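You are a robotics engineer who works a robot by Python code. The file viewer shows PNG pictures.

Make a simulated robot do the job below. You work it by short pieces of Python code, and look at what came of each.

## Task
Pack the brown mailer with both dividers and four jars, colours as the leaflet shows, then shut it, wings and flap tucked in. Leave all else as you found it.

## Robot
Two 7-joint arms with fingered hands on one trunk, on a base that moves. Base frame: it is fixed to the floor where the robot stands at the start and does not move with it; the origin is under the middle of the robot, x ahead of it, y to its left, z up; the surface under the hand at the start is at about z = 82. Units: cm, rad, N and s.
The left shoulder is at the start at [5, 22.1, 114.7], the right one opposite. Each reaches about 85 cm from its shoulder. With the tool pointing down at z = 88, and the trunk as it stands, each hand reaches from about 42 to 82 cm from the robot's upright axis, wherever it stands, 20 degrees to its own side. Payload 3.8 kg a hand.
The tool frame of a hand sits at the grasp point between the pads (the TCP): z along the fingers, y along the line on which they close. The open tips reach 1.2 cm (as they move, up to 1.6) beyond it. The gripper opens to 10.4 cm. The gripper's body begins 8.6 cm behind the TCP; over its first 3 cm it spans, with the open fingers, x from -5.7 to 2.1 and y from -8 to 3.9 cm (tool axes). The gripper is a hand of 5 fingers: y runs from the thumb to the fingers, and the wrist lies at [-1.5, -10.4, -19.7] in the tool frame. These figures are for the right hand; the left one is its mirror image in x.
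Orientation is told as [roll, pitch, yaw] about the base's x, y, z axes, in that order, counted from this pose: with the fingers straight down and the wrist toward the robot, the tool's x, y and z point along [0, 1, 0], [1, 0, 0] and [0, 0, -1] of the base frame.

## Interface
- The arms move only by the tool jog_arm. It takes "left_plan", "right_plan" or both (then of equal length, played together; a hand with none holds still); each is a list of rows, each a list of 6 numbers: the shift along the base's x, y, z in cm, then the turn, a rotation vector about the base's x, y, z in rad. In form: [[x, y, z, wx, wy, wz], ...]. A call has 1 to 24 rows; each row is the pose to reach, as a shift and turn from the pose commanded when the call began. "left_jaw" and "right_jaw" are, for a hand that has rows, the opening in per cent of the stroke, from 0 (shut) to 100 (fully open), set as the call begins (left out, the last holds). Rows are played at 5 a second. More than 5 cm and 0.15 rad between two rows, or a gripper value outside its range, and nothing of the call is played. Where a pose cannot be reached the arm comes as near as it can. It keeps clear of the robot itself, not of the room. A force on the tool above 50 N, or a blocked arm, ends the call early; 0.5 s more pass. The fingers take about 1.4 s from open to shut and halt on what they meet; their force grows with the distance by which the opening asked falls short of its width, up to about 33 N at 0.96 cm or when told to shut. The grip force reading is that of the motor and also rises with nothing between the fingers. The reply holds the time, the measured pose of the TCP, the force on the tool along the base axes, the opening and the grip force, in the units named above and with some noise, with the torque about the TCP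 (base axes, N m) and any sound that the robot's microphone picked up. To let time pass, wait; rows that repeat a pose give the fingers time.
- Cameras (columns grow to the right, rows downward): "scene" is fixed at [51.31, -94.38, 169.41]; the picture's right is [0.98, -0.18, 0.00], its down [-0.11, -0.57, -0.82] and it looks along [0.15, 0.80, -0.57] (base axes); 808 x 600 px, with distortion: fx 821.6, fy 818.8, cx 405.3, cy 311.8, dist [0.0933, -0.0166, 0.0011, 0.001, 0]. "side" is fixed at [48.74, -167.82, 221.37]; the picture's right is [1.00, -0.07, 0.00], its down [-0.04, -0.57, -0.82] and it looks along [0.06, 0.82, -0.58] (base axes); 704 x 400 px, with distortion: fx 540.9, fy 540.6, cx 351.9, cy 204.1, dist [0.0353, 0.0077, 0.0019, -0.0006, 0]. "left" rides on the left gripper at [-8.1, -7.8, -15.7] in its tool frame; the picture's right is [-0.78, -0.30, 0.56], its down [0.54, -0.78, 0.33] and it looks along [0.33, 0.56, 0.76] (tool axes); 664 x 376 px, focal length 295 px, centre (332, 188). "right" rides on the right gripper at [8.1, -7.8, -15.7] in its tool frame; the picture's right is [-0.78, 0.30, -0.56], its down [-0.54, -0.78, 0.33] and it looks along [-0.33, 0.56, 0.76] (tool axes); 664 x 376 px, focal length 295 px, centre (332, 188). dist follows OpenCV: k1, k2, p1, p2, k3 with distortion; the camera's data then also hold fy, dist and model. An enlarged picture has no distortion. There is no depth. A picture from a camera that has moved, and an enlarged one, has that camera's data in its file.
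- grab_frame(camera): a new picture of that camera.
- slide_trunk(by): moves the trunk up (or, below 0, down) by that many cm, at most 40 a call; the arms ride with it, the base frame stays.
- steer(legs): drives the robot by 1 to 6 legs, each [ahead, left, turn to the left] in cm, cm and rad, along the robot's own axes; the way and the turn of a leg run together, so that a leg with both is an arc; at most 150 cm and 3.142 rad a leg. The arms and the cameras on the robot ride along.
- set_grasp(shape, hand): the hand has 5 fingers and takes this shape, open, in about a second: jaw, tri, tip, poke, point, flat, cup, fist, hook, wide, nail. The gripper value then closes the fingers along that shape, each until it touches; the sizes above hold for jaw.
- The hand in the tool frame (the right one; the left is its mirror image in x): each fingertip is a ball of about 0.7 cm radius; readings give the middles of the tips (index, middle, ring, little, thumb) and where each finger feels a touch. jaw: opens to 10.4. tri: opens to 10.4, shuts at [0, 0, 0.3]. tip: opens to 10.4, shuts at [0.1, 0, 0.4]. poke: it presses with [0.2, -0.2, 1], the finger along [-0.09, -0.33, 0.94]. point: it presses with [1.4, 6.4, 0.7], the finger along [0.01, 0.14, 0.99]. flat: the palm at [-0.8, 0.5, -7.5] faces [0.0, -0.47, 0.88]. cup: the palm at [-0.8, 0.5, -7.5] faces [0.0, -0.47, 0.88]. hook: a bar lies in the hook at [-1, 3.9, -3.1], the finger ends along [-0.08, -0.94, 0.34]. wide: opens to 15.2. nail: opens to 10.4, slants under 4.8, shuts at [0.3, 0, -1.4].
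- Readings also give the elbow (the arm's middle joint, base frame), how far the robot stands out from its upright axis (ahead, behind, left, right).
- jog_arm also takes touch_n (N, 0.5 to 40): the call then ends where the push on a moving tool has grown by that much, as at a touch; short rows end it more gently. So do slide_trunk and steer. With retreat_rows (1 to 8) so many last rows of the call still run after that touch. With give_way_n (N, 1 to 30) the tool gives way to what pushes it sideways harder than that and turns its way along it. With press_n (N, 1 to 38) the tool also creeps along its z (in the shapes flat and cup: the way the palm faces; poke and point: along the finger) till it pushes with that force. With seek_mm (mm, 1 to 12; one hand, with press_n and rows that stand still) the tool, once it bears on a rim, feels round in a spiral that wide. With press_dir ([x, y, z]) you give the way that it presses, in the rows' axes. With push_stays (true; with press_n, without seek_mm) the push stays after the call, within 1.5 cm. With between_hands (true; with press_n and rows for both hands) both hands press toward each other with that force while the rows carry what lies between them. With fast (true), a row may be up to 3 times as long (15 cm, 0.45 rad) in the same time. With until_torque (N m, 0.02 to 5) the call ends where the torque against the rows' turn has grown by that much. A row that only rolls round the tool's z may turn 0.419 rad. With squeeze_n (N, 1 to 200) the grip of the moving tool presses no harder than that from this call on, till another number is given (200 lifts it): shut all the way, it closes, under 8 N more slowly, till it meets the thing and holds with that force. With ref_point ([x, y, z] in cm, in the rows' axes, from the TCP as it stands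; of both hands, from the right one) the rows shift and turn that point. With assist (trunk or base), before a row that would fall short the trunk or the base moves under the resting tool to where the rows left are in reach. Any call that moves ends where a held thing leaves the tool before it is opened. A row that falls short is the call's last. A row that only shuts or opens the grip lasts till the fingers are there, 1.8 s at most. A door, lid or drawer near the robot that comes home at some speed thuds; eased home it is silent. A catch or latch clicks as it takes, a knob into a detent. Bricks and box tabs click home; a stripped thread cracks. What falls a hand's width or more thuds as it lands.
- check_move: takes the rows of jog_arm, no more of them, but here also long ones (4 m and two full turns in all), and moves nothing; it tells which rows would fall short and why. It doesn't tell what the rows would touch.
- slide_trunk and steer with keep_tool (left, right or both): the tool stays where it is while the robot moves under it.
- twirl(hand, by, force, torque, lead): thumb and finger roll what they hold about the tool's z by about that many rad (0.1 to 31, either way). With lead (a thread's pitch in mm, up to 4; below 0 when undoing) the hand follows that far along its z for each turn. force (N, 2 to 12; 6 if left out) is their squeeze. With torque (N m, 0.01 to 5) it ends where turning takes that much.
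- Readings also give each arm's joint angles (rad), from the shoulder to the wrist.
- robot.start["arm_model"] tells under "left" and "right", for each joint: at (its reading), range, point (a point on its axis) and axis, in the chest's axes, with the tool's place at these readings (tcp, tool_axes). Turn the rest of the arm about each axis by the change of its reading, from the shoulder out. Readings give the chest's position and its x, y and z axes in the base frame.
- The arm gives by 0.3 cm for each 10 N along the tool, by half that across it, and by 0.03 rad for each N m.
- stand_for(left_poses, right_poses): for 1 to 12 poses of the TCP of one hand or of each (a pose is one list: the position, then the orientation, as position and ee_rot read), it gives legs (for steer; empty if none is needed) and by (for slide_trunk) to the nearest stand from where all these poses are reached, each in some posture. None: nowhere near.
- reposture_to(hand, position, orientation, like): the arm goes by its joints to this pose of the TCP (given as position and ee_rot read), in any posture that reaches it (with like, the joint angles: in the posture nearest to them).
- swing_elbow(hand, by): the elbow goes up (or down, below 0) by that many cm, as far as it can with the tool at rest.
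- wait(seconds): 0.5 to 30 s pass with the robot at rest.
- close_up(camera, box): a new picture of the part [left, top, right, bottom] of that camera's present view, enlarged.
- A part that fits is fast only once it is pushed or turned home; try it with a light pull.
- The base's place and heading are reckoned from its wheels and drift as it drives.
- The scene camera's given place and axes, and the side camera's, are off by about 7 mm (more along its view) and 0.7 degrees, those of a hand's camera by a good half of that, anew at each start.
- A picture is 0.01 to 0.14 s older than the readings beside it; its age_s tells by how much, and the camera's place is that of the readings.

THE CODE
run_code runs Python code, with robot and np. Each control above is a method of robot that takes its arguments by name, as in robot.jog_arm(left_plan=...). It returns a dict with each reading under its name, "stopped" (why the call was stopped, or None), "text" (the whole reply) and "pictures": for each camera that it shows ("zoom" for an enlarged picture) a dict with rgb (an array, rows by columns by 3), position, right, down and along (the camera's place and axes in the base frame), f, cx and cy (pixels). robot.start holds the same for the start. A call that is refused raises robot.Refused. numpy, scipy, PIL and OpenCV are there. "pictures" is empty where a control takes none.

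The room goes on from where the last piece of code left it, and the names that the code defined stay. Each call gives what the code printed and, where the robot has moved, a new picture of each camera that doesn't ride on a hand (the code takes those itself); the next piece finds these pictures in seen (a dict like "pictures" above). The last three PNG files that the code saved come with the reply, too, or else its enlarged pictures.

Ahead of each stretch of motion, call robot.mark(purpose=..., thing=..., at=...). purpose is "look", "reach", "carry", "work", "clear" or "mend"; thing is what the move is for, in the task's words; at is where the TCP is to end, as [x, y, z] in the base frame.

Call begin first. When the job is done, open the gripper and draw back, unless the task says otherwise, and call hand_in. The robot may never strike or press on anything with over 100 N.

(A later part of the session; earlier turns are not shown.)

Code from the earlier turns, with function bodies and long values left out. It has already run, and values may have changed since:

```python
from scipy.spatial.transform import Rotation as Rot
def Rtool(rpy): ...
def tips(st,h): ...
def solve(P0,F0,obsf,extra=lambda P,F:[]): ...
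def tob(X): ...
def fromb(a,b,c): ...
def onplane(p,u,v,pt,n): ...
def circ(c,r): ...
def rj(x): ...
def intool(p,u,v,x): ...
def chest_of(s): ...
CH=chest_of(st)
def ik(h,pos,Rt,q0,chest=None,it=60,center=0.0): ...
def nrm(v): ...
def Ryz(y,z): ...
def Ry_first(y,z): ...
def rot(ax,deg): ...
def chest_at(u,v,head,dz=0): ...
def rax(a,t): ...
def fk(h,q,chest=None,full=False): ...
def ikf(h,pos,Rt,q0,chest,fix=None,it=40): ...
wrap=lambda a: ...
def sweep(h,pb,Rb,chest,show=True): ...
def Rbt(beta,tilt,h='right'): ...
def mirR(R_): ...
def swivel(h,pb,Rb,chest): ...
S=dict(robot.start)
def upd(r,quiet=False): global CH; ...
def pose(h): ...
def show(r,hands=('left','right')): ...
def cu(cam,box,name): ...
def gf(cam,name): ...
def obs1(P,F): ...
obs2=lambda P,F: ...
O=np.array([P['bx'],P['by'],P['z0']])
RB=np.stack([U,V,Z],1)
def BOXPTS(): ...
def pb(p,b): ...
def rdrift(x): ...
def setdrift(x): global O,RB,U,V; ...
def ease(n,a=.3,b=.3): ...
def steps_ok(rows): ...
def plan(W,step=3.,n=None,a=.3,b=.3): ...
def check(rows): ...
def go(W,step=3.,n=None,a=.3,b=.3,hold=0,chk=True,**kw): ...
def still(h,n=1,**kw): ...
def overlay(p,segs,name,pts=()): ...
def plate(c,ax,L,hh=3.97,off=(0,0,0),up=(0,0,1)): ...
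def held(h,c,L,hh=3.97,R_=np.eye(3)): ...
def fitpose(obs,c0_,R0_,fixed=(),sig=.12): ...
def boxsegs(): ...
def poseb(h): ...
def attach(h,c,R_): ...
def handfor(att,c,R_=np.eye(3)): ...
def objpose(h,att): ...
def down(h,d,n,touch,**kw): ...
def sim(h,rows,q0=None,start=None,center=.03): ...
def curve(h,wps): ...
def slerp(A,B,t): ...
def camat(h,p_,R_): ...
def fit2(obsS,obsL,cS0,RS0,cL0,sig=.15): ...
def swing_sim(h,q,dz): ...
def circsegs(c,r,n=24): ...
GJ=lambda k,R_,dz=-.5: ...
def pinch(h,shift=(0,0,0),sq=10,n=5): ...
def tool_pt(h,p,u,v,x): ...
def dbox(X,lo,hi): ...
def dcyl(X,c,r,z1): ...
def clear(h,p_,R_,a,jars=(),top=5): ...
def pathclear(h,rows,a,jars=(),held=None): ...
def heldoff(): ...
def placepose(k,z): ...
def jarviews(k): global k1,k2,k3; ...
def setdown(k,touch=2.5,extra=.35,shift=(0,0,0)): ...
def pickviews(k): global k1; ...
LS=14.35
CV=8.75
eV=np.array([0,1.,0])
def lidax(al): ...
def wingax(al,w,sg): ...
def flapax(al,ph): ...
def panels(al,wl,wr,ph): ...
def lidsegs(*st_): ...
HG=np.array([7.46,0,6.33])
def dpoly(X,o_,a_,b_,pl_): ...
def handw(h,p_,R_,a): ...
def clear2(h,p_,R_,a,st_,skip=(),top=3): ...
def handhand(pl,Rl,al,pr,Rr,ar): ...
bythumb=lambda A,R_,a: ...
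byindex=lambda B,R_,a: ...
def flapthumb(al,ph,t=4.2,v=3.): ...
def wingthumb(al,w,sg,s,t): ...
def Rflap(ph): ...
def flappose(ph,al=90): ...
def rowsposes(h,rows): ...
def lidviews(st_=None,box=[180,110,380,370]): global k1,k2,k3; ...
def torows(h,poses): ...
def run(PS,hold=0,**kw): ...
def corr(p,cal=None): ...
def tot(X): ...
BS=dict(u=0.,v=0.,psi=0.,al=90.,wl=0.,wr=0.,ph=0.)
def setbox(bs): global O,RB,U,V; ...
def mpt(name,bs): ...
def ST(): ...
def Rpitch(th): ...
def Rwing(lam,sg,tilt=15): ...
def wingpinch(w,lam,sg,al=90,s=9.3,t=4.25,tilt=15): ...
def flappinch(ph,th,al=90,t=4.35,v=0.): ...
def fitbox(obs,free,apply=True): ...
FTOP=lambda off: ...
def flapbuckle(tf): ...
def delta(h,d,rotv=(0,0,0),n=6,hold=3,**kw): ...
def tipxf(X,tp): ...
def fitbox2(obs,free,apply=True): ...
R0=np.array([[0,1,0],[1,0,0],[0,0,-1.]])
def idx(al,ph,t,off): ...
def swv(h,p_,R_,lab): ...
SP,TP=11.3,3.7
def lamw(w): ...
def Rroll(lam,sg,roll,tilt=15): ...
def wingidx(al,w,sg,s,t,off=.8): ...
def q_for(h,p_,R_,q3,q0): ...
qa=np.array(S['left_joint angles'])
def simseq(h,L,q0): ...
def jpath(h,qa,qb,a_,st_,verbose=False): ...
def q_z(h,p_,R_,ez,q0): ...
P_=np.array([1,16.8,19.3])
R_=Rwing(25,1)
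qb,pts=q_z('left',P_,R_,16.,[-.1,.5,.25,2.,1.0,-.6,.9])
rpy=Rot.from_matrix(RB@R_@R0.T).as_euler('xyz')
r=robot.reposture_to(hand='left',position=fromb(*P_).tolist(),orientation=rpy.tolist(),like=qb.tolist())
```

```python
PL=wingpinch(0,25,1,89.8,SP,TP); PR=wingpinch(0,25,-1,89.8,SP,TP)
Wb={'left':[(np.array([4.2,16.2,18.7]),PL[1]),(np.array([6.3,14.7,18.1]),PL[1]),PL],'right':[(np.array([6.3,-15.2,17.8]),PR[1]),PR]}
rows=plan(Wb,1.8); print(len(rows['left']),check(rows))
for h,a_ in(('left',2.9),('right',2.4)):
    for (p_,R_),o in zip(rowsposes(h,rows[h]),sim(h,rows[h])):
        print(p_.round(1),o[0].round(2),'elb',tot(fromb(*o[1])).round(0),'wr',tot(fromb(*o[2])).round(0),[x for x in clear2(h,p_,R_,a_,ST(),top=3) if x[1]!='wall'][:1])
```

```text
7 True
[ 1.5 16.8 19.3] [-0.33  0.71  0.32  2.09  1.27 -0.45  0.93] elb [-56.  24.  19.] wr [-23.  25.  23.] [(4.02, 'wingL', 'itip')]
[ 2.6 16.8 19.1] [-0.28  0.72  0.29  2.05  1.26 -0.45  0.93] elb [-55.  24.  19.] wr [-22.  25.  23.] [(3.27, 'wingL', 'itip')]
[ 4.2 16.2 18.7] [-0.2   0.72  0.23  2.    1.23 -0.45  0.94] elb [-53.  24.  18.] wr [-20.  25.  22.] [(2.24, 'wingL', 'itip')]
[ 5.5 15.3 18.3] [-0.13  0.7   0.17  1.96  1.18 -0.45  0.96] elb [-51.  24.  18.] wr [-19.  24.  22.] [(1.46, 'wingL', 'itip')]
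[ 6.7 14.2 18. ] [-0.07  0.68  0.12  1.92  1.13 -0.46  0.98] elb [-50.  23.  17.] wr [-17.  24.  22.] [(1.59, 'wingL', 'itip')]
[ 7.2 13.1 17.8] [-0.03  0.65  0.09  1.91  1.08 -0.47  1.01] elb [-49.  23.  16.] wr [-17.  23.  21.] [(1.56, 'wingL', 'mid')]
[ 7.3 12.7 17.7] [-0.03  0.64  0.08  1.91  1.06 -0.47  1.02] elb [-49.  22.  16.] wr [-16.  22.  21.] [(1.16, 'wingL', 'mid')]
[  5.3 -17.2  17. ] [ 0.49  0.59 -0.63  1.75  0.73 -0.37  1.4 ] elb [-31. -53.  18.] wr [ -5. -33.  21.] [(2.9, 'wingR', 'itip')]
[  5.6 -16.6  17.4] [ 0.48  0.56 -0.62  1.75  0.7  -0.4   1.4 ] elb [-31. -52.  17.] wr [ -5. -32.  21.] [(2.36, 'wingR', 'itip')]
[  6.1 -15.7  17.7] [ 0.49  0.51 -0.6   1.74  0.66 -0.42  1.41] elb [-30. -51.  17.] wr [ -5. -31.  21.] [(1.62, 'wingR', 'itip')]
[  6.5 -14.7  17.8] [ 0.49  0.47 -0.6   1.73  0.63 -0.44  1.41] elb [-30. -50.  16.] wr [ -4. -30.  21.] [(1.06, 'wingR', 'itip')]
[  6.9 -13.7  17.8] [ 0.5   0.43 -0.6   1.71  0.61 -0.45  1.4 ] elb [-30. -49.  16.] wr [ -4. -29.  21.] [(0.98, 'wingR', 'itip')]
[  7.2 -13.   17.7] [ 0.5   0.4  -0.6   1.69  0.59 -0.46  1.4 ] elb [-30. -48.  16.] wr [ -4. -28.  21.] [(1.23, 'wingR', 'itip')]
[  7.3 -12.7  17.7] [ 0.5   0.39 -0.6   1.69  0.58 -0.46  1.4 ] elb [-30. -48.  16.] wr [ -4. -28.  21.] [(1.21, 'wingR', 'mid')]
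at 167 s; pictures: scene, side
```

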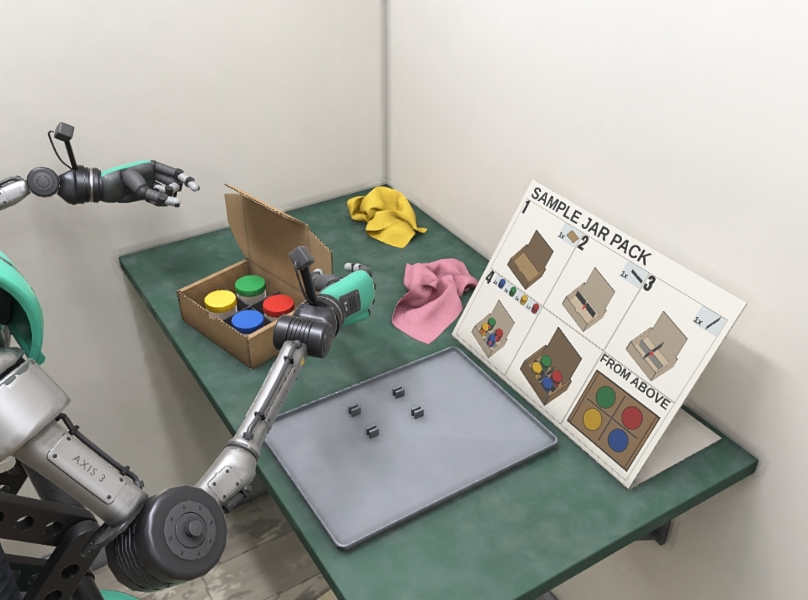

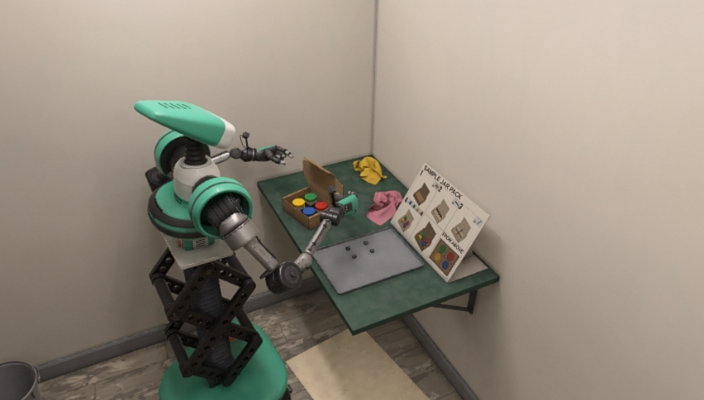

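```python
robot.mark(purpose='reach',thing='wings',at=fromb(*PL[0]).tolist())
r=go(Wb,1.8,hold=2,left_jaw=35)
for h in('left','right'): print(h,tob(tips(S,h)[0]),tob(tips(S,h)[4]),(RB.T@np.array(S[h+'_mean force'])).round(2))
F0={h:RB.T@np.array(S[h+'_mean force']) for h in('left','right')}
ok=all(np.linalg.norm(poseb(h)[0]-P__[0])<.35 for h,P__ in(('left',PL),('right',PR))) and not r['stopped']
if ok:
    robot.mark(purpose='work',thing='wings',at=fromb(*PL[0]).tolist())
    r=robot.jog_arm(left_plan=[[0]*6]*2,right_plan=[[0]*6]*2,left_jaw=0,right_jaw=0,squeeze_n=30); upd(r,True); show(r)
    for h in('left','right'): print(h,tob(tips(S,h)[0]),tob(tips(S,h)[4]),(RB.T@np.array(S[h+'_mean force'])).round(2),RB.T@np.array(S[h+'_wrist_torque']))
lidviews(ST(),[180,150,380,380])
```

```text
t 169.1 stopped: None {'left_mean force': [0.41, 0.62, 0.37], 'right_mean force': [0.31, 0.06, 0.15], "left joints allow a turn about the tool's z of": [0.175, -2.618], "right joints allow a turn about the tool's z of": [2.793, -2.094]}
  left [ 7.1  12.56 17.71] y [0.907 0.421 0.002] z [ 0.406 -0.875 -0.264] F [0.1 0.1 1. ] gap 3.68 grip 0.1 q [-0.03  0.65  0.08  1.92  1.04 -0.47  1.03] elb [-42.  34.  16.]
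  right [  7.22 -12.86  17.64] y [ 0.908 -0.418 -0.005] z [ 0.403  0.878 -0.257] F [-0.7 -0.1 -0.6] gap 3.55 grip 0.1 q [ 0.52  0.42 -0.62  1.69  0.58 -0.45  1.43] elb [-40. -40.  16.]
left [ 9.53 13.22 17.54] [ 4.81 11.22 17.61] [0.69 0.27 0.37]
right [  9.64 -13.52  17.58] [  5.01 -11.56  17.59] [ 0.29 -0.13  0.15]
t 171.4 stopped: None {'left_mean force': [0.08, -0.36, -0.08], 'left_touch': [[-0.18, -0.28, 0.26], None, None, None, [-0.08, -0.5, 0.39]], 'right_mean force': [-0.29, 0.2, -0.05], 'right_touch': [[0.1, 0.19, 0.33], None, None, None, [0.0, -0.01, 0.39]], "left joints allow a turn about the tool's z of": [0.175, -2.618], "right joints allow a turn about the tool's z of": [2.793, -2.094]}
  left [ 7.22 12.5  17.74] y [0.908 0.42  0.001] z [ 0.405 -0.875 -0.267] F [-0.3 -3.1 -0.9] gap 0.0 grip 28.6 q [-0.03  0.65  0.08  1.92  1.05 -0.47  1.03] elb [-42.  34.  17.]
  right [  7.17 -12.6   17.67] y [ 0.909 -0.417 -0.005] z [ 0.402  0.879 -0.257] F [ 0.7  2.4 -0.2] gap 0.0 grip 29.9 q [ 0.52  0.42 -0.62  1.69  0.59 -0.45  1.43] elb [-40. -40.  16.]
left [ 7.55 12.28 17.84] [ 6.43 11.91 17.7 ] [-0.14 -0.34 -0.08] [-0.02450703  0.01730334 -0.06      ]
right [  7.89 -12.51  17.82] [  6.84 -12.28  17.61] [-0.12  0.33 -0.05] [-0.00047057  0.08602197  0.02      ]
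at 171 s; pictures: scene, side, k1.png, k2.png, k3.png
```

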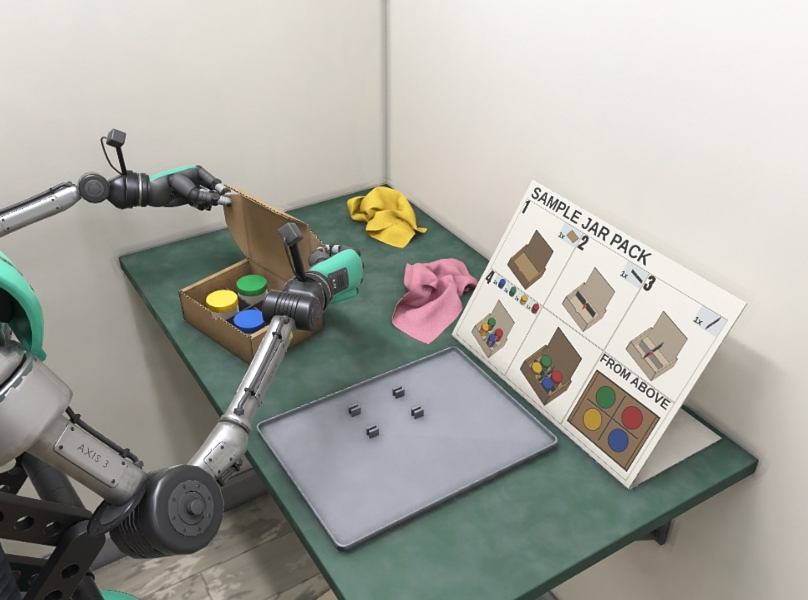

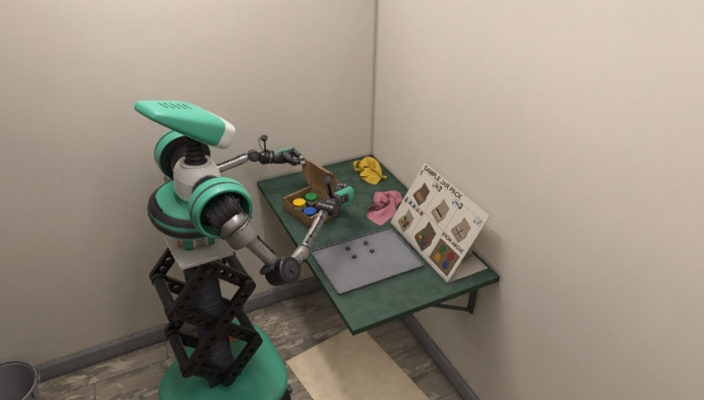

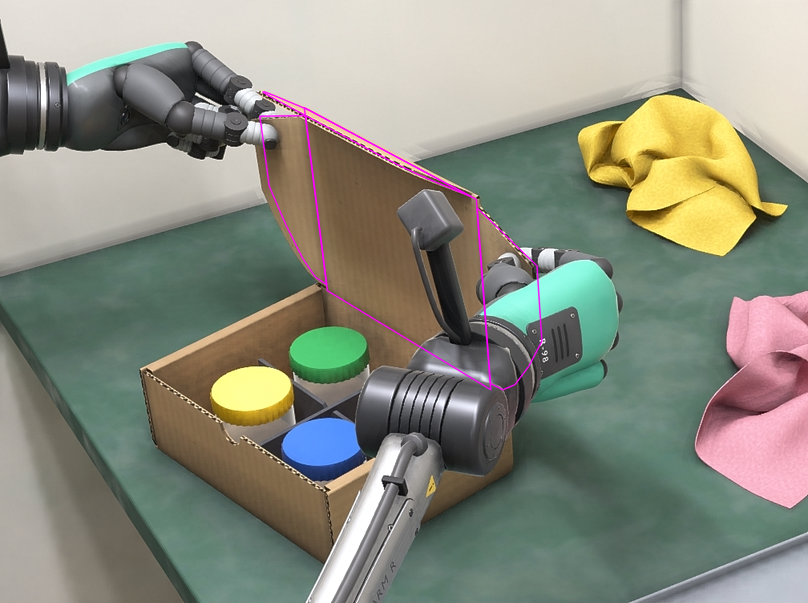

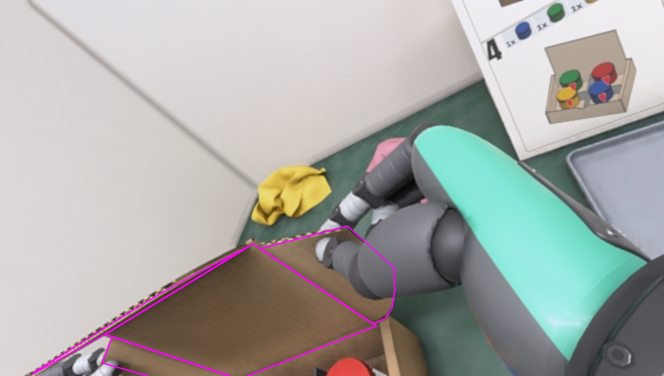

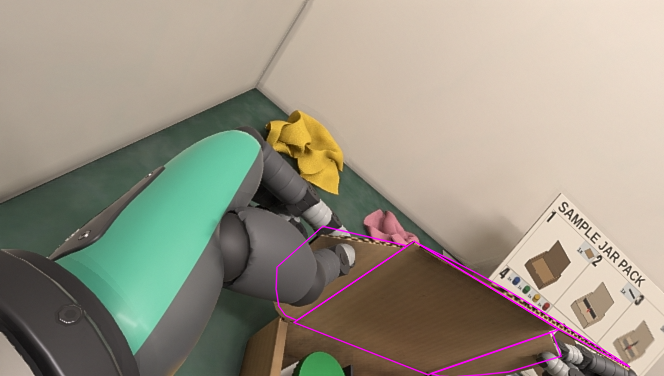

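```python
SG={'left':1,'right':-1}
def centre(h): t__=tips(S,h); return (tob(t__[0])+tob(t__[4]))/2
C0={h:centre(h) for h in SG}; CT={h:poseb(h)[1].T@(C0[h]-poseb(h)[0]) for h in SG}; TT={'left':3.45,'right':3.65}
print(C0,CT)
def arc(h,w,lam,ex,w0=5,dz=-.1):
    sg=SG[h]; t=TT[h]; w=np.radians(w); w0=np.radians(w0)
    C=C0[h]+np.array([-t*(np.sin(w)-np.sin(w0)),-sg*(t*(np.cos(w0)-np.cos(w))+ex),dz]); R_=Rwing(lam,sg)
    return C-R_@CT[h],R_
steps=[(6,28,.15),(9,33,.35),(13,38,.52),(18,43,.6),(25,47,.58),(33,50.5,.5),(40,53,.43),(45,54,.4)]
PS={h:[arc(h,*s) for s in steps] for h in SG}
robot.mark(purpose='work',thing='wings',at=fromb(*PS['left'][-1][0]).tolist())
r=run(PS,hold=3)
def rep():
    for h in SG: print(h,'idx',tob(tips(S,h)[0]),'thumb',tob(tips(S,h)[4]),'F',(RB.T@np.array(S[h+'_mean force'])).round(2),'T',(RB.T@np.array(S[h+'_wrist_torque'])).round(2),'elb',tot(S[h+'_elbow']).round(0))
rep()
k1=cu('scene',[180,150,380,380],'k1.png'); k2=gf('right','k2.png'); k3=gf('left','k3.png')
```

```text
{'left': array([ 6.99 , 12.095, 17.77 ]), 'right': array([  7.365, -12.395,  17.715])} {'left': array([-0.10648253, -0.3806606 ,  0.25582473]), 'right': array([0.11496742, 0.08911743, 0.2397956 ])}
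t 173.8 stopped: None {'left_mean force': [-3.47, 4.97, -0.14], 'left_touch': [[-0.22, -0.02, 0.34], None, None, None, [0.07, -0.18, 0.31]], 'right_mean force': [3.45, -4.67, 0.19], 'right_touch': [[0.11, 0.46, 0.27], None, None, None, [0.03, 0.09, 0.36]], "left joints allow a turn about the tool's z of": [5.411, 0.0], "right joints allow a turn about the tool's z of": [0.524, -0.698]}
  left [ 4.84 11.84 17.65] y [0.582 0.814 0.002] z [ 0.787 -0.562 -0.257] F [ 0.1  6.  -0.5] gap 0.0 grip 30.1 q [-0.12 -0.05  0.1   2.19 -0.15 -0.63  1.52] elb [-48.  16.  11.]
  right [  4.82 -11.57  17.57] y [ 0.579 -0.815 -0.001] z [ 0.787  0.56  -0.259] F [ 0.1 -5.9  1.2] gap 0.03 grip 30.0 q [ 0.18 -0.04 -0.52  1.87 -0.61 -0.74  2.  ] elb [-46. -26.  11.]
left idx [ 5.51 11.95 17.82] thumb [ 4.46 11.17 17.69] F [ 0.03  6.06 -0.14] T [-0.07  0.    0.02] elb [-51.   3.  11.]
right idx [  5.58 -11.98  17.6 ] thumb [  4.69 -11.13  17.4 ] F [ 0.12 -5.8   0.19] T [ 0.03  0.05 -0.05] elb [-39. -36.  11.]
at 174 s; pictures: scene, side, k1.png, k2.png, k3.png
```

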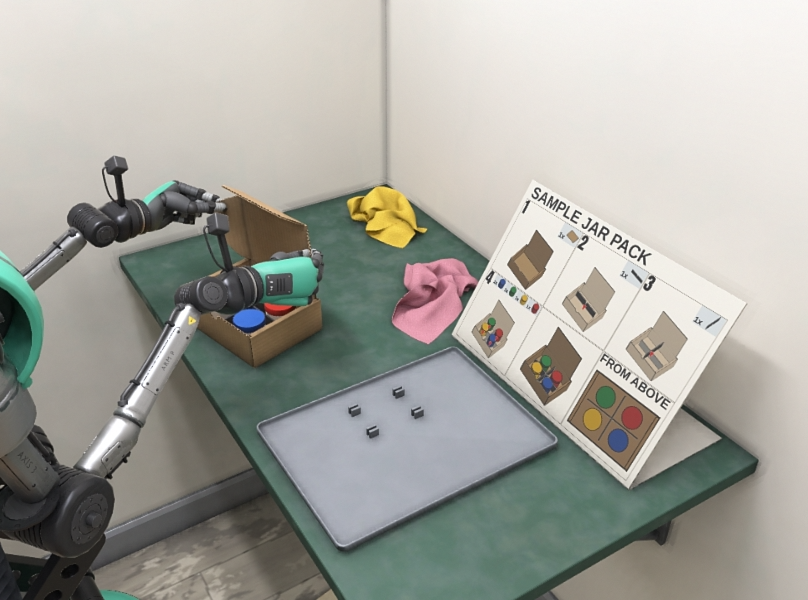

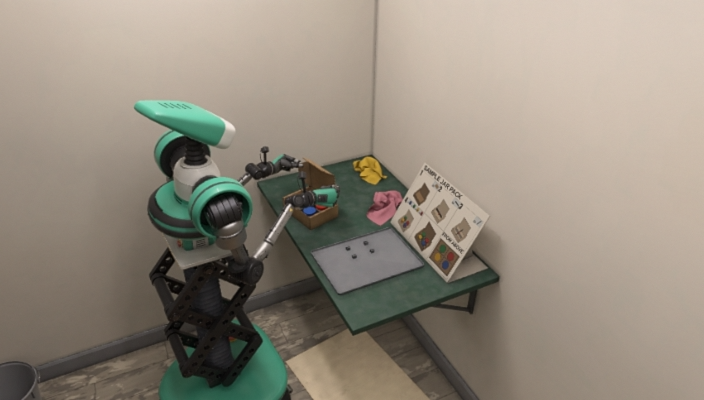

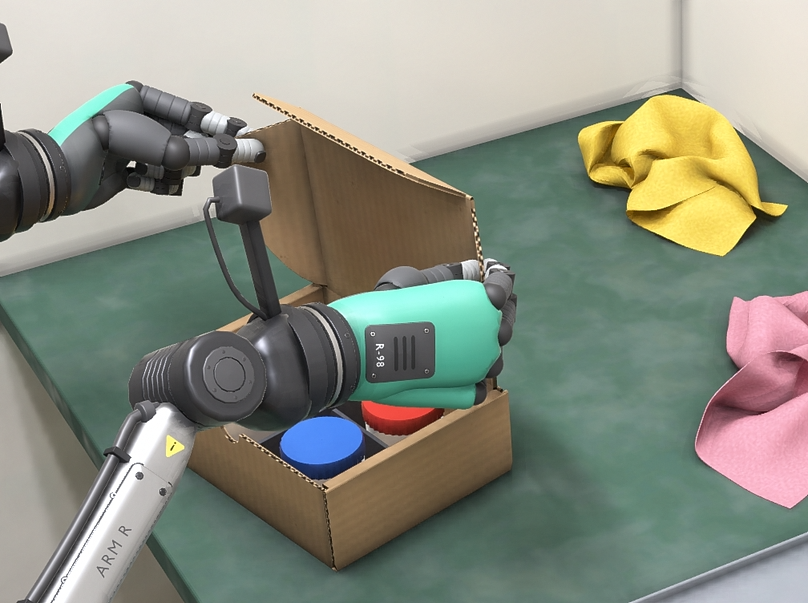

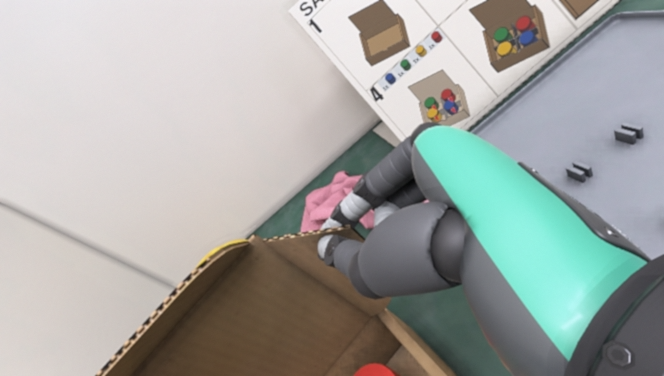

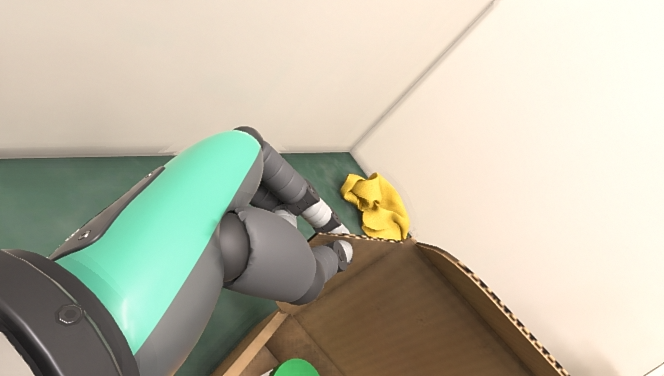

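```python
obs=[(k1,'FRt',325,487),(k1,'FRb',335,571),(k1,'BRb',512,468),(k1,'BRt',509,389),(k1,('lid',LS,-CV),471,197),(k1,('wr',13.7,.15),473,208),(k1,('wr',11.8,5.35),482,278),(k1,FTOP(0),300,122),(k1,FTOP(0),370,161),
(k2,('lid',LS,-CV),251,237),(k2,('wr',11.8,5.35),353,229),(k3,('wl',11.8,5.35),319,233),(k3,('lid',LS,CV),412,237)]
BS['wl']=BS['wr']=38; BS['ph']=52
fitbox2(obs,['u','v','psi','tip','al','wl','wr'],apply=False)
fitbox2(obs,['u','v','psi','al','wl','wr','ph'],apply=True)
lidviews(ST(),[180,150,380,380])
for h in SG:
    C=centre(h); sg=SG[h]; w=BS['wl' if sg>0 else 'wr']; X=C-(HG+sg*CV*eV); d_,m_=wingax(BS['al'],w,sg); print(h,C.round(2),'s',X@lidax(BS['al'])[0],'t',X@d_,'off',X@m_)
```

```text
{'u': (0.27, 0.17), 'v': (-0.07, 0.13), 'psi': (13.97, 0.56), 'tip': (0.8, 0.64), 'al': (85.71, 0.65), 'wl': (40.96, 2.1), 'wr': (36.73, 1.38)} [ 0.4  0.7  0.1 -1.2  0.4  0.7 -0.2  1.4  0.3  1.2 -0.1  0.7  0.3  1.6
 -0.  -0.7  1.1  0.5 -2.6  0.3 -0.4  0.  -1.  -0.9]
{'u': (0.4, 0.13), 'v': (0.03, 0.1), 'psi': (13.65, 0.48), 'al': (86.64, 0.53), 'wl': (42.36, 1.99), 'wr': (36.43, 1.34), 'ph': (53.2, 1.41)} [ 0.1  1.6  0.3 -0.7  0.7  0.3 -0.3  1.3  0.4  0.9  0.   0.5  0.4  1.3
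  0.2 -0.2  0.8  0.6 -3.   0.3  0.1 -0.  -0.9 -1.6]
left [ 4.32 11.32 17.76] s 11.589601786695354 t 3.56295997519482 off -0.0854203780584808
right [  4.5  -11.78  17.5 ] s 11.324770010604523 t 3.810281900698752 off -0.05182705972704349
at 174 s; pictures: k1.png, k2.png, k3.png
```

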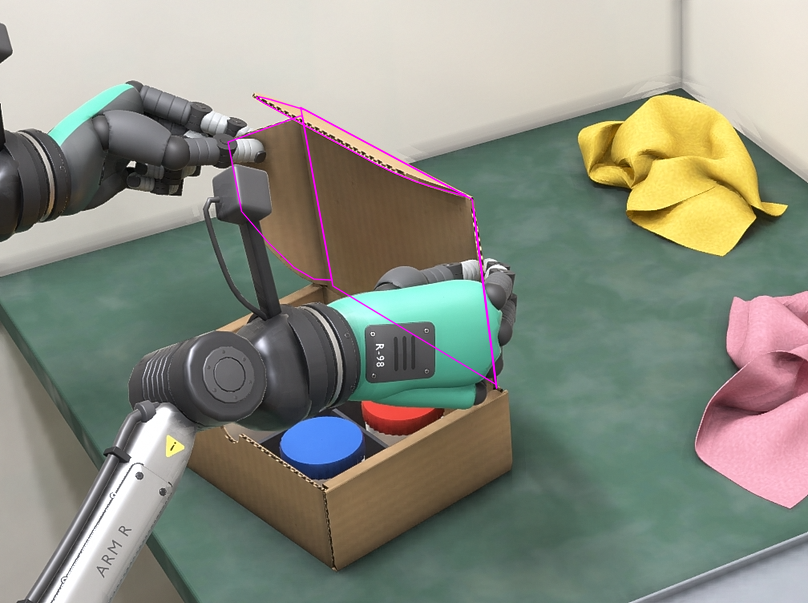

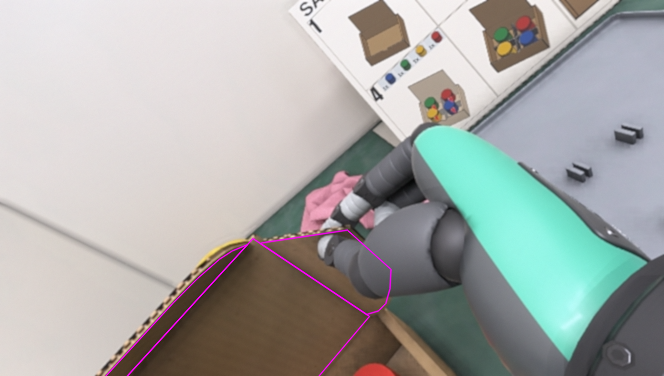

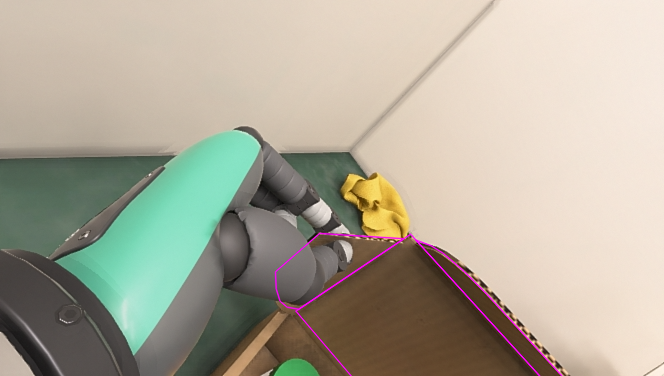

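```python
def setarc():
    global C0,CT,TT,W0
    C0={h:centre(h) for h in SG}; CT={h:poseb(h)[1].T@(C0[h]-poseb(h)[0]) for h in SG}
setarc(); TT={'left':3.56,'right':3.81}; W0={'left':42.,'right':36.5}
ss=ease(9,.25,.35)
PS={h:[arc(h,W0[h]+(94-W0[h])*s,np.interp(s,[0,.4,.75,1],[54.5,60,62.5,63]),.25*s**2,w0=W0[h],dz=-.08*s) for s in ss] for h in SG}
print([p[0].round(2) for p in (PS['left'][-1],PS['right'][-1])],handhand(*PS['left'][-1],.85,*PS['right'][-1],.85))
for h in SG:
    o=sim(h,torows(h,PS[h]))[-1]; print(o[0].round(2),tot(fromb(*o[1])),clear2(h,*PS[h][-1],1.,(86.6,94,94,52),top=3))
robot.mark(purpose='work',thing='wings',at=fromb(*PS['left'][-1][0]).tolist())
r=run(PS,hold=3,squeeze_n=20); rep()
k1=cu('scene',[180,150,380,380],'k1.png'); k2=gf('right','k2.png'); k3=gf('left','k3.png')
```

```text
[array([ 2.97,  8.43, 17.57]), array([ 2.64, -8.17, 17.49])] (5.1, 'drum', 'drum')
[-0.15 -0.2  -0.04  2.19 -0.64 -0.66  1.8 ] [-51.02  -1.6   11.21] [(-0.21, 'wingL', 'itip'), (2.24, 'lid', 'itip'), (3.51, 'flap', 'itip')]
[ 0.15 -0.15 -0.65  1.81 -0.98 -0.89  2.24] [-40.25 -32.84  11.42] [(-0.45, 'wingR', 'itip'), (2.55, 'lid', 'itip'), (3.71, 'flap', 'itip')]
t 176.9 stopped: None {'left_mean force': [-8.59, 10.89, 1.7], 'left_touch': [[-0.26, 0.18, 0.57], None, None, None, [-0.01, -0.81, -0.57]], 'right_mean force': [8.49, -11.18, 0.92], 'right_touch': [[0.2, 0.46, 0.63], None, None, None, [0.17, -0.74, -1.09]], "left joints allow a turn about the tool's z of": [2.793, -1.222], "right joints allow a turn about the tool's z of": [0.524, -4.189]}
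  left [ 2.92  8.79 17.56] y [0.437 0.899 0.008] z [ 0.87  -0.421 -0.258] F [-0.9 13.3  3. ] gap 0.0 grip 19.8 q [-0.1   0.22 -0.22  2.19 -0.73 -0.91  2.25] elb [-47.  22.  11.]
  right [ 2.75 -8.59 17.56] y [ 0.432 -0.902  0.006] z [ 0.87   0.415 -0.266] F [  0.4 -13.9   0.3] gap 0.0 grip 20.1 q [ 0.29  0.   -0.78  1.8  -0.9  -1.06  2.38] elb [-44. -27.  12.]
left idx [ 3.49  9.07 17.61] thumb [ 2.8   7.83 17.84] F [-0.75 13.85  1.7 ] T [ 0.05 -0.03  0.42] elb [-51.  10.  11.]
right idx [ 3.45 -9.08 17.62] thumb [ 2.74 -8.06 17.72] F [  0.5  -14.03   0.92] T [-0.06 -0.03 -0.5 ] elb [-36. -37.  12.]
at 177 s; pictures: scene, side, k1.png, k2.png, k3.png
```

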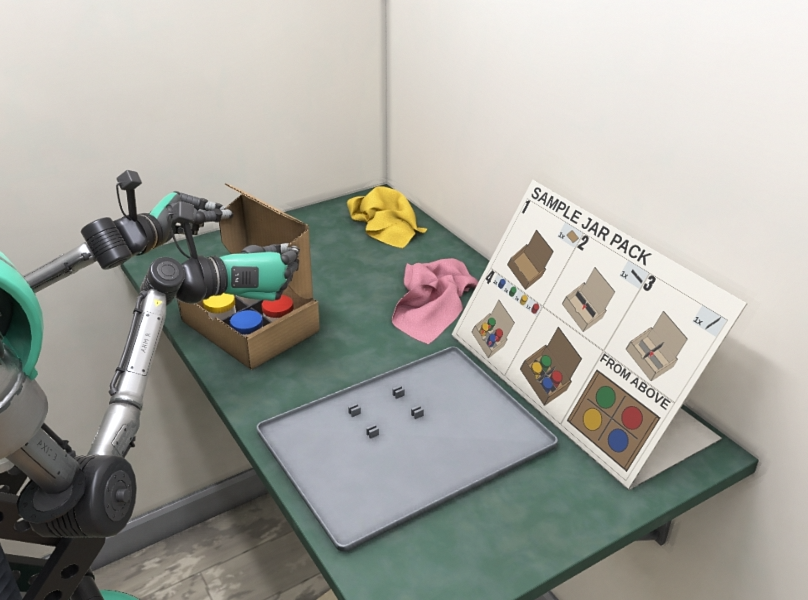

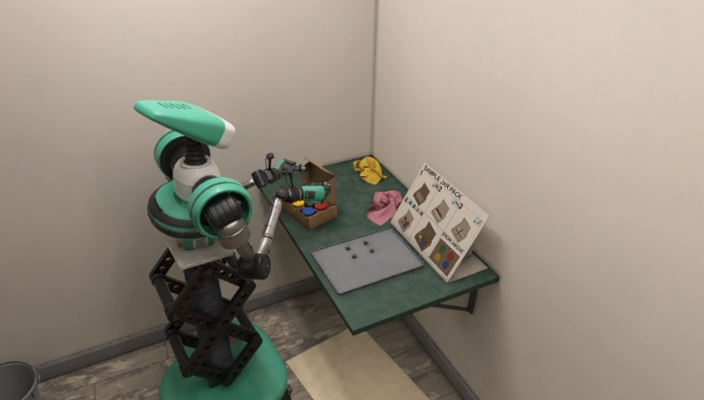

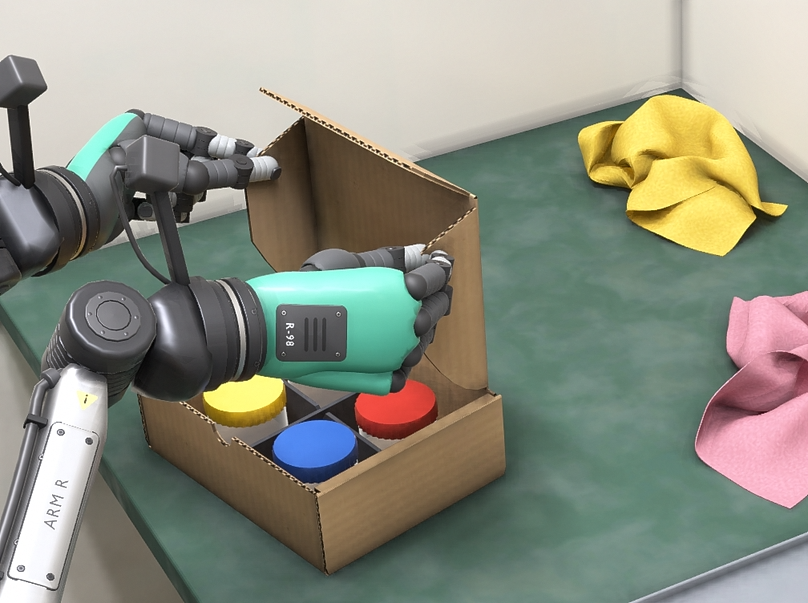

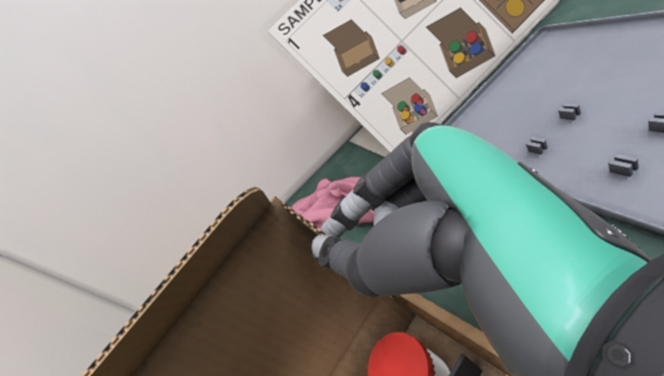

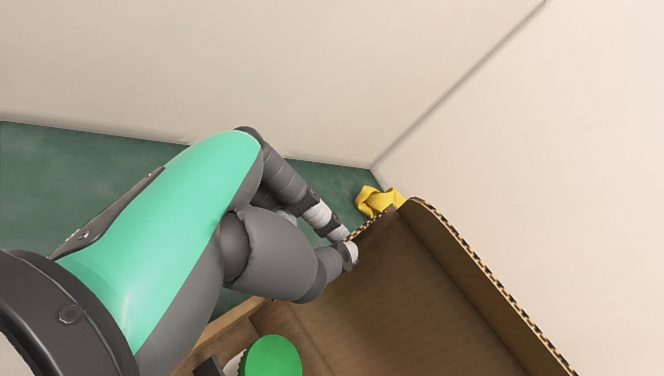

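```python
obs=[(k1,'FRt',317,490),(k1,'FRb',327,575),(k1,'BRb',506,474),(k1,'BRt',502,395),(k1,'FLb',150,446),(k1,('lid',LS,-CV),475,197),(k1,('wr',13.7,.15),473,209),(k1,('wr',11.8,5.35),424,251),(k1,('wl',13.7,.15),304,118),(k1,('wl',6.3,5.4),252,240),(k1,FTOP(0),300,110),(k1,FTOP(0),370,150),
(k2,('lid',LS,-CV),276,199),(k2,('line',('wr',13.7,.15),('wr',11.8,5.35)),305,222),(k3,('line',('wl',13.7,.15),('wl',11.8,5.35)),360,231),(k3,('lid',LS,CV),398,204)]
BS['wl']=BS['wr']=92
fitbox2(obs,['u','v','psi','tip','al','wl','wr','ph'],apply=False)
fitbox2(obs,['u','v','psi','al','wl','wr','ph'],apply=True)
lidviews(ST(),[180,150,380,380])
def onwing(h,X):
    sg=SG[h]; w=BS['wl' if sg>0 else 'wr']; X=X-(HG+sg*CV*eV); d_,m_=wingax(BS['al'],w,sg); return np.round([X@lidax(BS['al'])[0],X@d_,X@m_],2)
for h in SG: print(h,'index',tob(tips(S,h)[0]),onwing(h,tob(tips(S,h)[0])),'thumb',onwing(h,tob(tips(S,h)[4])))
```

```text
{'u': (-0.26, 0.11), 'v': (-0.26, 0.1), 'psi': (13.63, 0.37), 'tip': (0.42, 0.6), 'al': (90.01, 0.79), 'wl': (91.34, 2.04), 'wr': (90.1, 3.66), 'ph': (52.73, 1.49)} [ 0.2  2.2  0.2 -0.3  0.4  0.  -0.   0.8 -1.2 -1.4  0.8  0.3  1.1 -0.7
 -6.   6.7  0.1 -1.3  0.6  0.2  0.5 -0.5 -1.7 -0.8 -0.9  0.8 -2.  -0.2]
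{'u': (-0.21, 0.08), 'v': (-0.22, 0.08), 'psi': (13.54, 0.33), 'al': (90.41, 0.52), 'wl': (91.56, 2.05), 'wr': (89.5, 3.69), 'ph': (52.75, 1.46)} [ 0.1  2.8  0.4  0.1  0.5 -0.2 -0.2  0.7 -0.8 -1.1  0.6  0.3  1.  -0.7
 -5.9  6.8  0.1 -1.4  0.7  0.1  0.5 -0.5 -1.7 -0.7 -1.   0.9 -2.1 -0.3]
left index [ 4.13  9.18 17.61] [11.26  3.4   0.52] thumb [11.48  4.12 -0.71]
right index [ 4.12 -8.97 17.62] [11.27  3.42  0.19] thumb [11.36  4.13 -0.84]
at 177 s; pictures: k1.png, k2.png, k3.png
```

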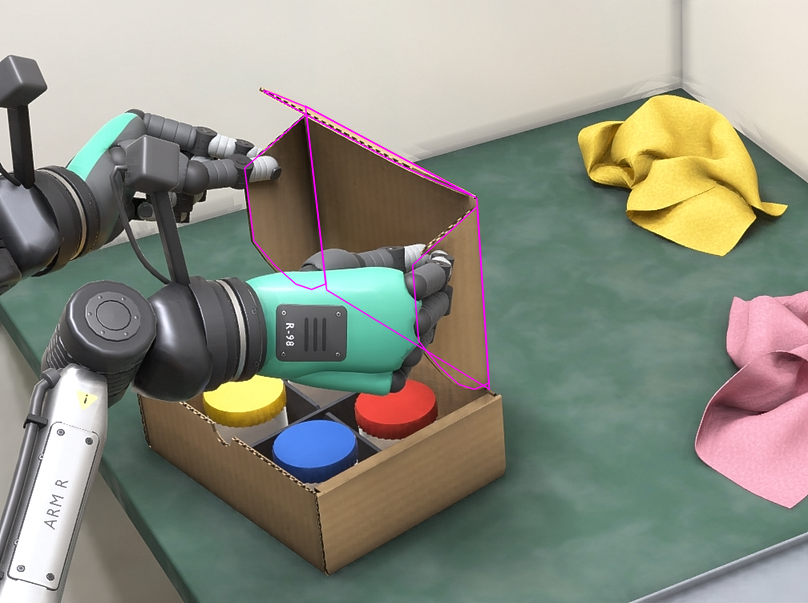

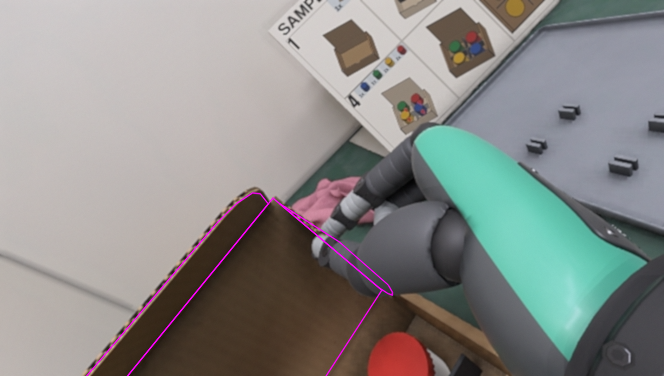

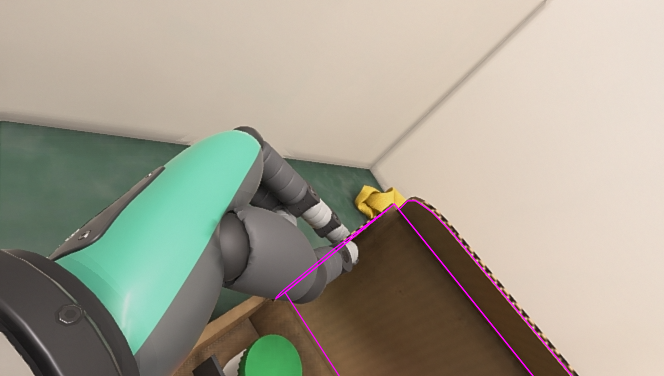

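```python
def hold_pose(h,al,lam,roll,tilt,a_,s=11.3,t=3.15,vv=9.38):
    sg=SG[h]; R_=Rroll(lam,sg,roll,tilt); es,n_=lidax(al); B=HG+s*es-t*n_+sg*vv*eV
    return B-R_@[-sg*.1,a_,.38],R_
def simposes(h,poses,q0=None,start=None):
    q=np.array(q0 if q0 is not None else S[h+'_joint angles']); cur=start or poseb(h); out=[]
    for p1_,R1b in poses:
        p0_,R0b=cur
        rows=[np.r_[RB@(p1_-p0_)*s,Rot.from_matrix(RB@slerp(R0b,R1b,s)@(RB@R0b).T).as_rotvec()] for s in np.linspace(.34,1,3)]
        o=sim(h,rows,q,(fromb(*p0_),RB@R0b))[-1]; q=o[0]; cur=(p1_,R1b); out.append((q.round(2),tot(fromb(*o[1])).round(0),round(o[3],3)))
    return out
for h,tab in(('left',[(89,50,0,15),(85,38,0,18),(70,36,0,22),(55,36,0,26),(40,36,0,28),(27,36,0,28)]),('right',[(89,50,0,15),(85,30,0,15),(70,25,2,15),(55,24,8,15),(40,24,18,15),(33,24,25,15),(27,24,32,15)])):
    ps=[hold_pose(h,*x,4.6) for x in tab]
    for x,(p_,R_),o in zip(tab,ps,simposes(h,ps)):
        print(h,x,p_.round(1),*o,[c for c in clear2(h,p_,R_,4.6,(x[0],92,92,52.5),skip=[('wingL','itip'),('wingR','itip'),('wingL','idist'),('wingR','idist')],top=4) if c[1]!='wall'][:3])
```

```text
left (89, 50, 0, 15) [ 0.9  6.1 17.6] [-0.2   0.35 -0.18  2.28 -0.45 -0.75  2.12] [-53.  14.  12.] 0.0 [(1.24, 'wingL', 'iDIP'), (2.41, 'lid', 'itip'), (3.74, 'flap', 'itip')]
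left (85, 38, 0, 18) [-0.5  6.9 17.3] [-0.26  0.59 -0.07  2.31 -0.08 -0.63  1.99] [-55.  20.  16.] 0.0 [(1.34, 'wingL', 'iDIP'), (2.41, 'lid', 'itip'), (3.75, 'flap', 'itip')]
left (70, 36, 0, 22) [-3.3  7.  15.9] [-0.36  0.59 -0.03  2.38 -0.02 -0.64  1.9 ] [-57.  20.  16.] 0.0 [(1.3, 'wingL', 'iDIP'), (2.44, 'lid', 'itip'), (3.55, 'flap', 'iDIP')]
left (55, 36, 0, 26) [-5.5  7.  13.9] [-0.44  0.54 -0.03  2.41 -0.05 -0.66  1.82] [-59.  19.  16.] 0.0 [(1.24, 'wingL', 'iDIP'), (2.46, 'lid', 'itip'), (3.32, 'flap', 'iDIP')]
left (40, 36, 0, 28) [-7.2  7.  11.3] [-0.51  0.47 -0.03  2.4  -0.08 -0.62  1.75] [-61.  17.  16.] 0.0 [(1.2, 'wingL', 'iDIP'), (2.28, 'flap', 'mid'), (2.37, 'lid', 'iDIP')]
left (27, 36, 0, 28) [-8.   7.   8.7] [-0.56  0.41 -0.04  2.35 -0.11 -0.53  1.71] [-62.  15.  16.] 0.0 [(1.19, 'wingL', 'iDIP'), (1.3, 'flap', 'tdist'), (1.56, 'wallL', 'itip')]
right (89, 50, 0, 15) [ 0.9 -6.1 17.6] [ 0.24  0.12 -0.77  1.93 -0.67 -0.88  2.23] [-37. -40.  11.] 0.0 [(1.24, 'wingR', 'iDIP'), (2.41, 'lid', 'itip'), (3.74, 'flap', 'itip')]
right (85, 30, 0, 15) [-0.8 -7.4 17.3] [ 0.33  0.42 -0.74  2.   -0.09 -0.61  2.  ] [-34. -49.  14.] 0.0 [(1.42, 'wingR', 'iDIP'), (2.41, 'lid', 'itip'), (3.74, 'flap', 'itip')]
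right (70, 25, 2, 15) [-3.7 -7.8 16. ] [ 0.28  0.52 -0.73  2.06  0.06 -0.56  1.91] [-36. -51.  14.] 0.0 [(1.43, 'wingR', 'iDIP'), (2.43, 'lid', 'itip'), (3.7, 'flap', 'iDIP')]
right (55, 24, 8, 15) [-5.9 -7.9 14.4] [ 0.24  0.54 -0.72  2.11  0.16 -0.63  1.86] [-37. -52.  14.] 0.0 [(1.42, 'wingR', 'iDIP'), (2.46, 'lid', 'itip'), (3.64, 'flap', 'iDIP')]
right (40, 24, 18, 15) [-7.4 -7.9 12.5] [ 0.24  0.54 -0.7   2.14  0.3  -0.8   1.84] [-37. -52.  14.] 0.0 [(1.41, 'wingR', 'iDIP'), (1.49, 'flap', 'ttip'), (2.48, 'lid', 'itip')]
right (33, 24, 25, 15) [-7.7 -7.9 11.7] [ 0.26  0.51 -0.68  2.13  0.4  -0.92  1.82] [-36. -51.  14.] 0.0 [(1.03, 'flap', 'ttip'), (1.41, 'wingR', 'iDIP'), (2.43, 'lid', 'iDIP')]
right (27, 24, 32, 15) [-7.7 -7.9 11. ] [ 0.3   0.48 -0.67  2.1   0.49 -1.05  1.81] [-35. -50.  14.] 0.0 [(1.41, 'wingR', 'iDIP'), (1.57, 'wallR', 'itip'), (1.88, 'flap', 'ttip')]
at 177 s; pictures: none, as the robot has not moved
```

```python
aa=[1.45,2.2,2.95,3.7,4.4,4.9,4.9]; als=[90.2,89.5,88.5,87,85,83,82]; ts=[3.35,3.3,3.22,3.16,3.12,3.1,3.1]
lamL=[59,52.5,46.5,41.5,38,36.5,36]; lamR=[58.5,50.5,42.5,35.5,30,27,26]; tilL=[15,15.5,16,17,18,19,19.5]
PS={'left':[hold_pose('left',als[i],lamL[i],0,tilL[i],min(aa[i],4.6),11.25,ts[i],9.88) for i in range(7)],
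    'right':[hold_pose('right',als[i],lamR[i],0,15,aa[i],11.25,ts[i],9.86) for i in range(7)]}
for h in SG: print(poseb(h)[0].round(2),np.array([p[0] for p in PS[h]]).round(2).tolist())
robot.mark(purpose='work',thing='wings',at=fromb(*PS['left'][-1][0]).tolist())
r=run(PS,hold=3,left_jaw=77,right_jaw=83); rep()
k1=cu('scene',[180,150,380,380],'k1.png'); k2=gf('right','k2.png'); k3=gf('left','k3.png')
```

```text
[ 3.56  8.9  17.56] [[3.07, 8.84, 17.59], [2.41, 8.37, 17.56], [1.63, 8.01, 17.5], [0.68, 7.72, 17.41], [-0.34, 7.48, 17.29], [-0.92, 7.46, 17.15], [-1.13, 7.49, 17.07]]
[ 3.42 -8.49 17.56] [[3.06, -8.83, 17.59], [2.36, -8.41, 17.55], [1.51, -8.16, 17.49], [0.48, -8.03, 17.4], [-0.64, -8.0, 17.27], [-1.53, -7.99, 17.12], [-1.75, -8.07, 17.04]]
t 179.4 stopped: None {'left_mean force': [-0.85, 0.9, 0.44], 'left_touch': [[-0.11, 4.41, 0.9], None, None, None, None], 'right_mean force': [0.44, -0.85, 0.46], 'right_touch': [[0.18, 5.1, 1.01], None, None, None, None], "left joints allow a turn about the tool's z of": [5.76, -2.094], "right joints allow a turn about the tool's z of": [2.443, -5.76]}
  left [-1.08  6.68 16.96] y [ 0.821  0.571 -0.011] z [ 0.536 -0.777 -0.33 ] F [-0.   1.5  0.4] gap 8.0 grip 0.0 q [-0.26  0.75 -0.1   2.32 -0.06 -0.62  2.12] elb [-46.  36.  18.]
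  right [-1.81 -7.28 17.04] y [ 0.912 -0.41  -0.002] z [ 0.397  0.882 -0.253] F [-0.1 -0.9  0.6] gap 8.79 grip 0.2 q [ 0.45  0.58 -0.87  2.   -0.04 -0.52  2.13] elb [-43. -43.  17.]
left idx [ 2.93  9.07 16.68] thumb [-4.88  3.7  16.94] F [-0.18  1.22  0.44] T [ 0.04 -0.01  0.08] elb [-54.  24.  18.]
right idx [ 3.01 -9.03 16.87] thumb [-6.39 -4.95 16.98] F [-0.13 -0.95  0.46] T [ 0.01 -0.01 -0.08] elb [-32. -52.  17.]
at 180 s; pictures: scene, side, k1.png, k2.png, k3.png
```

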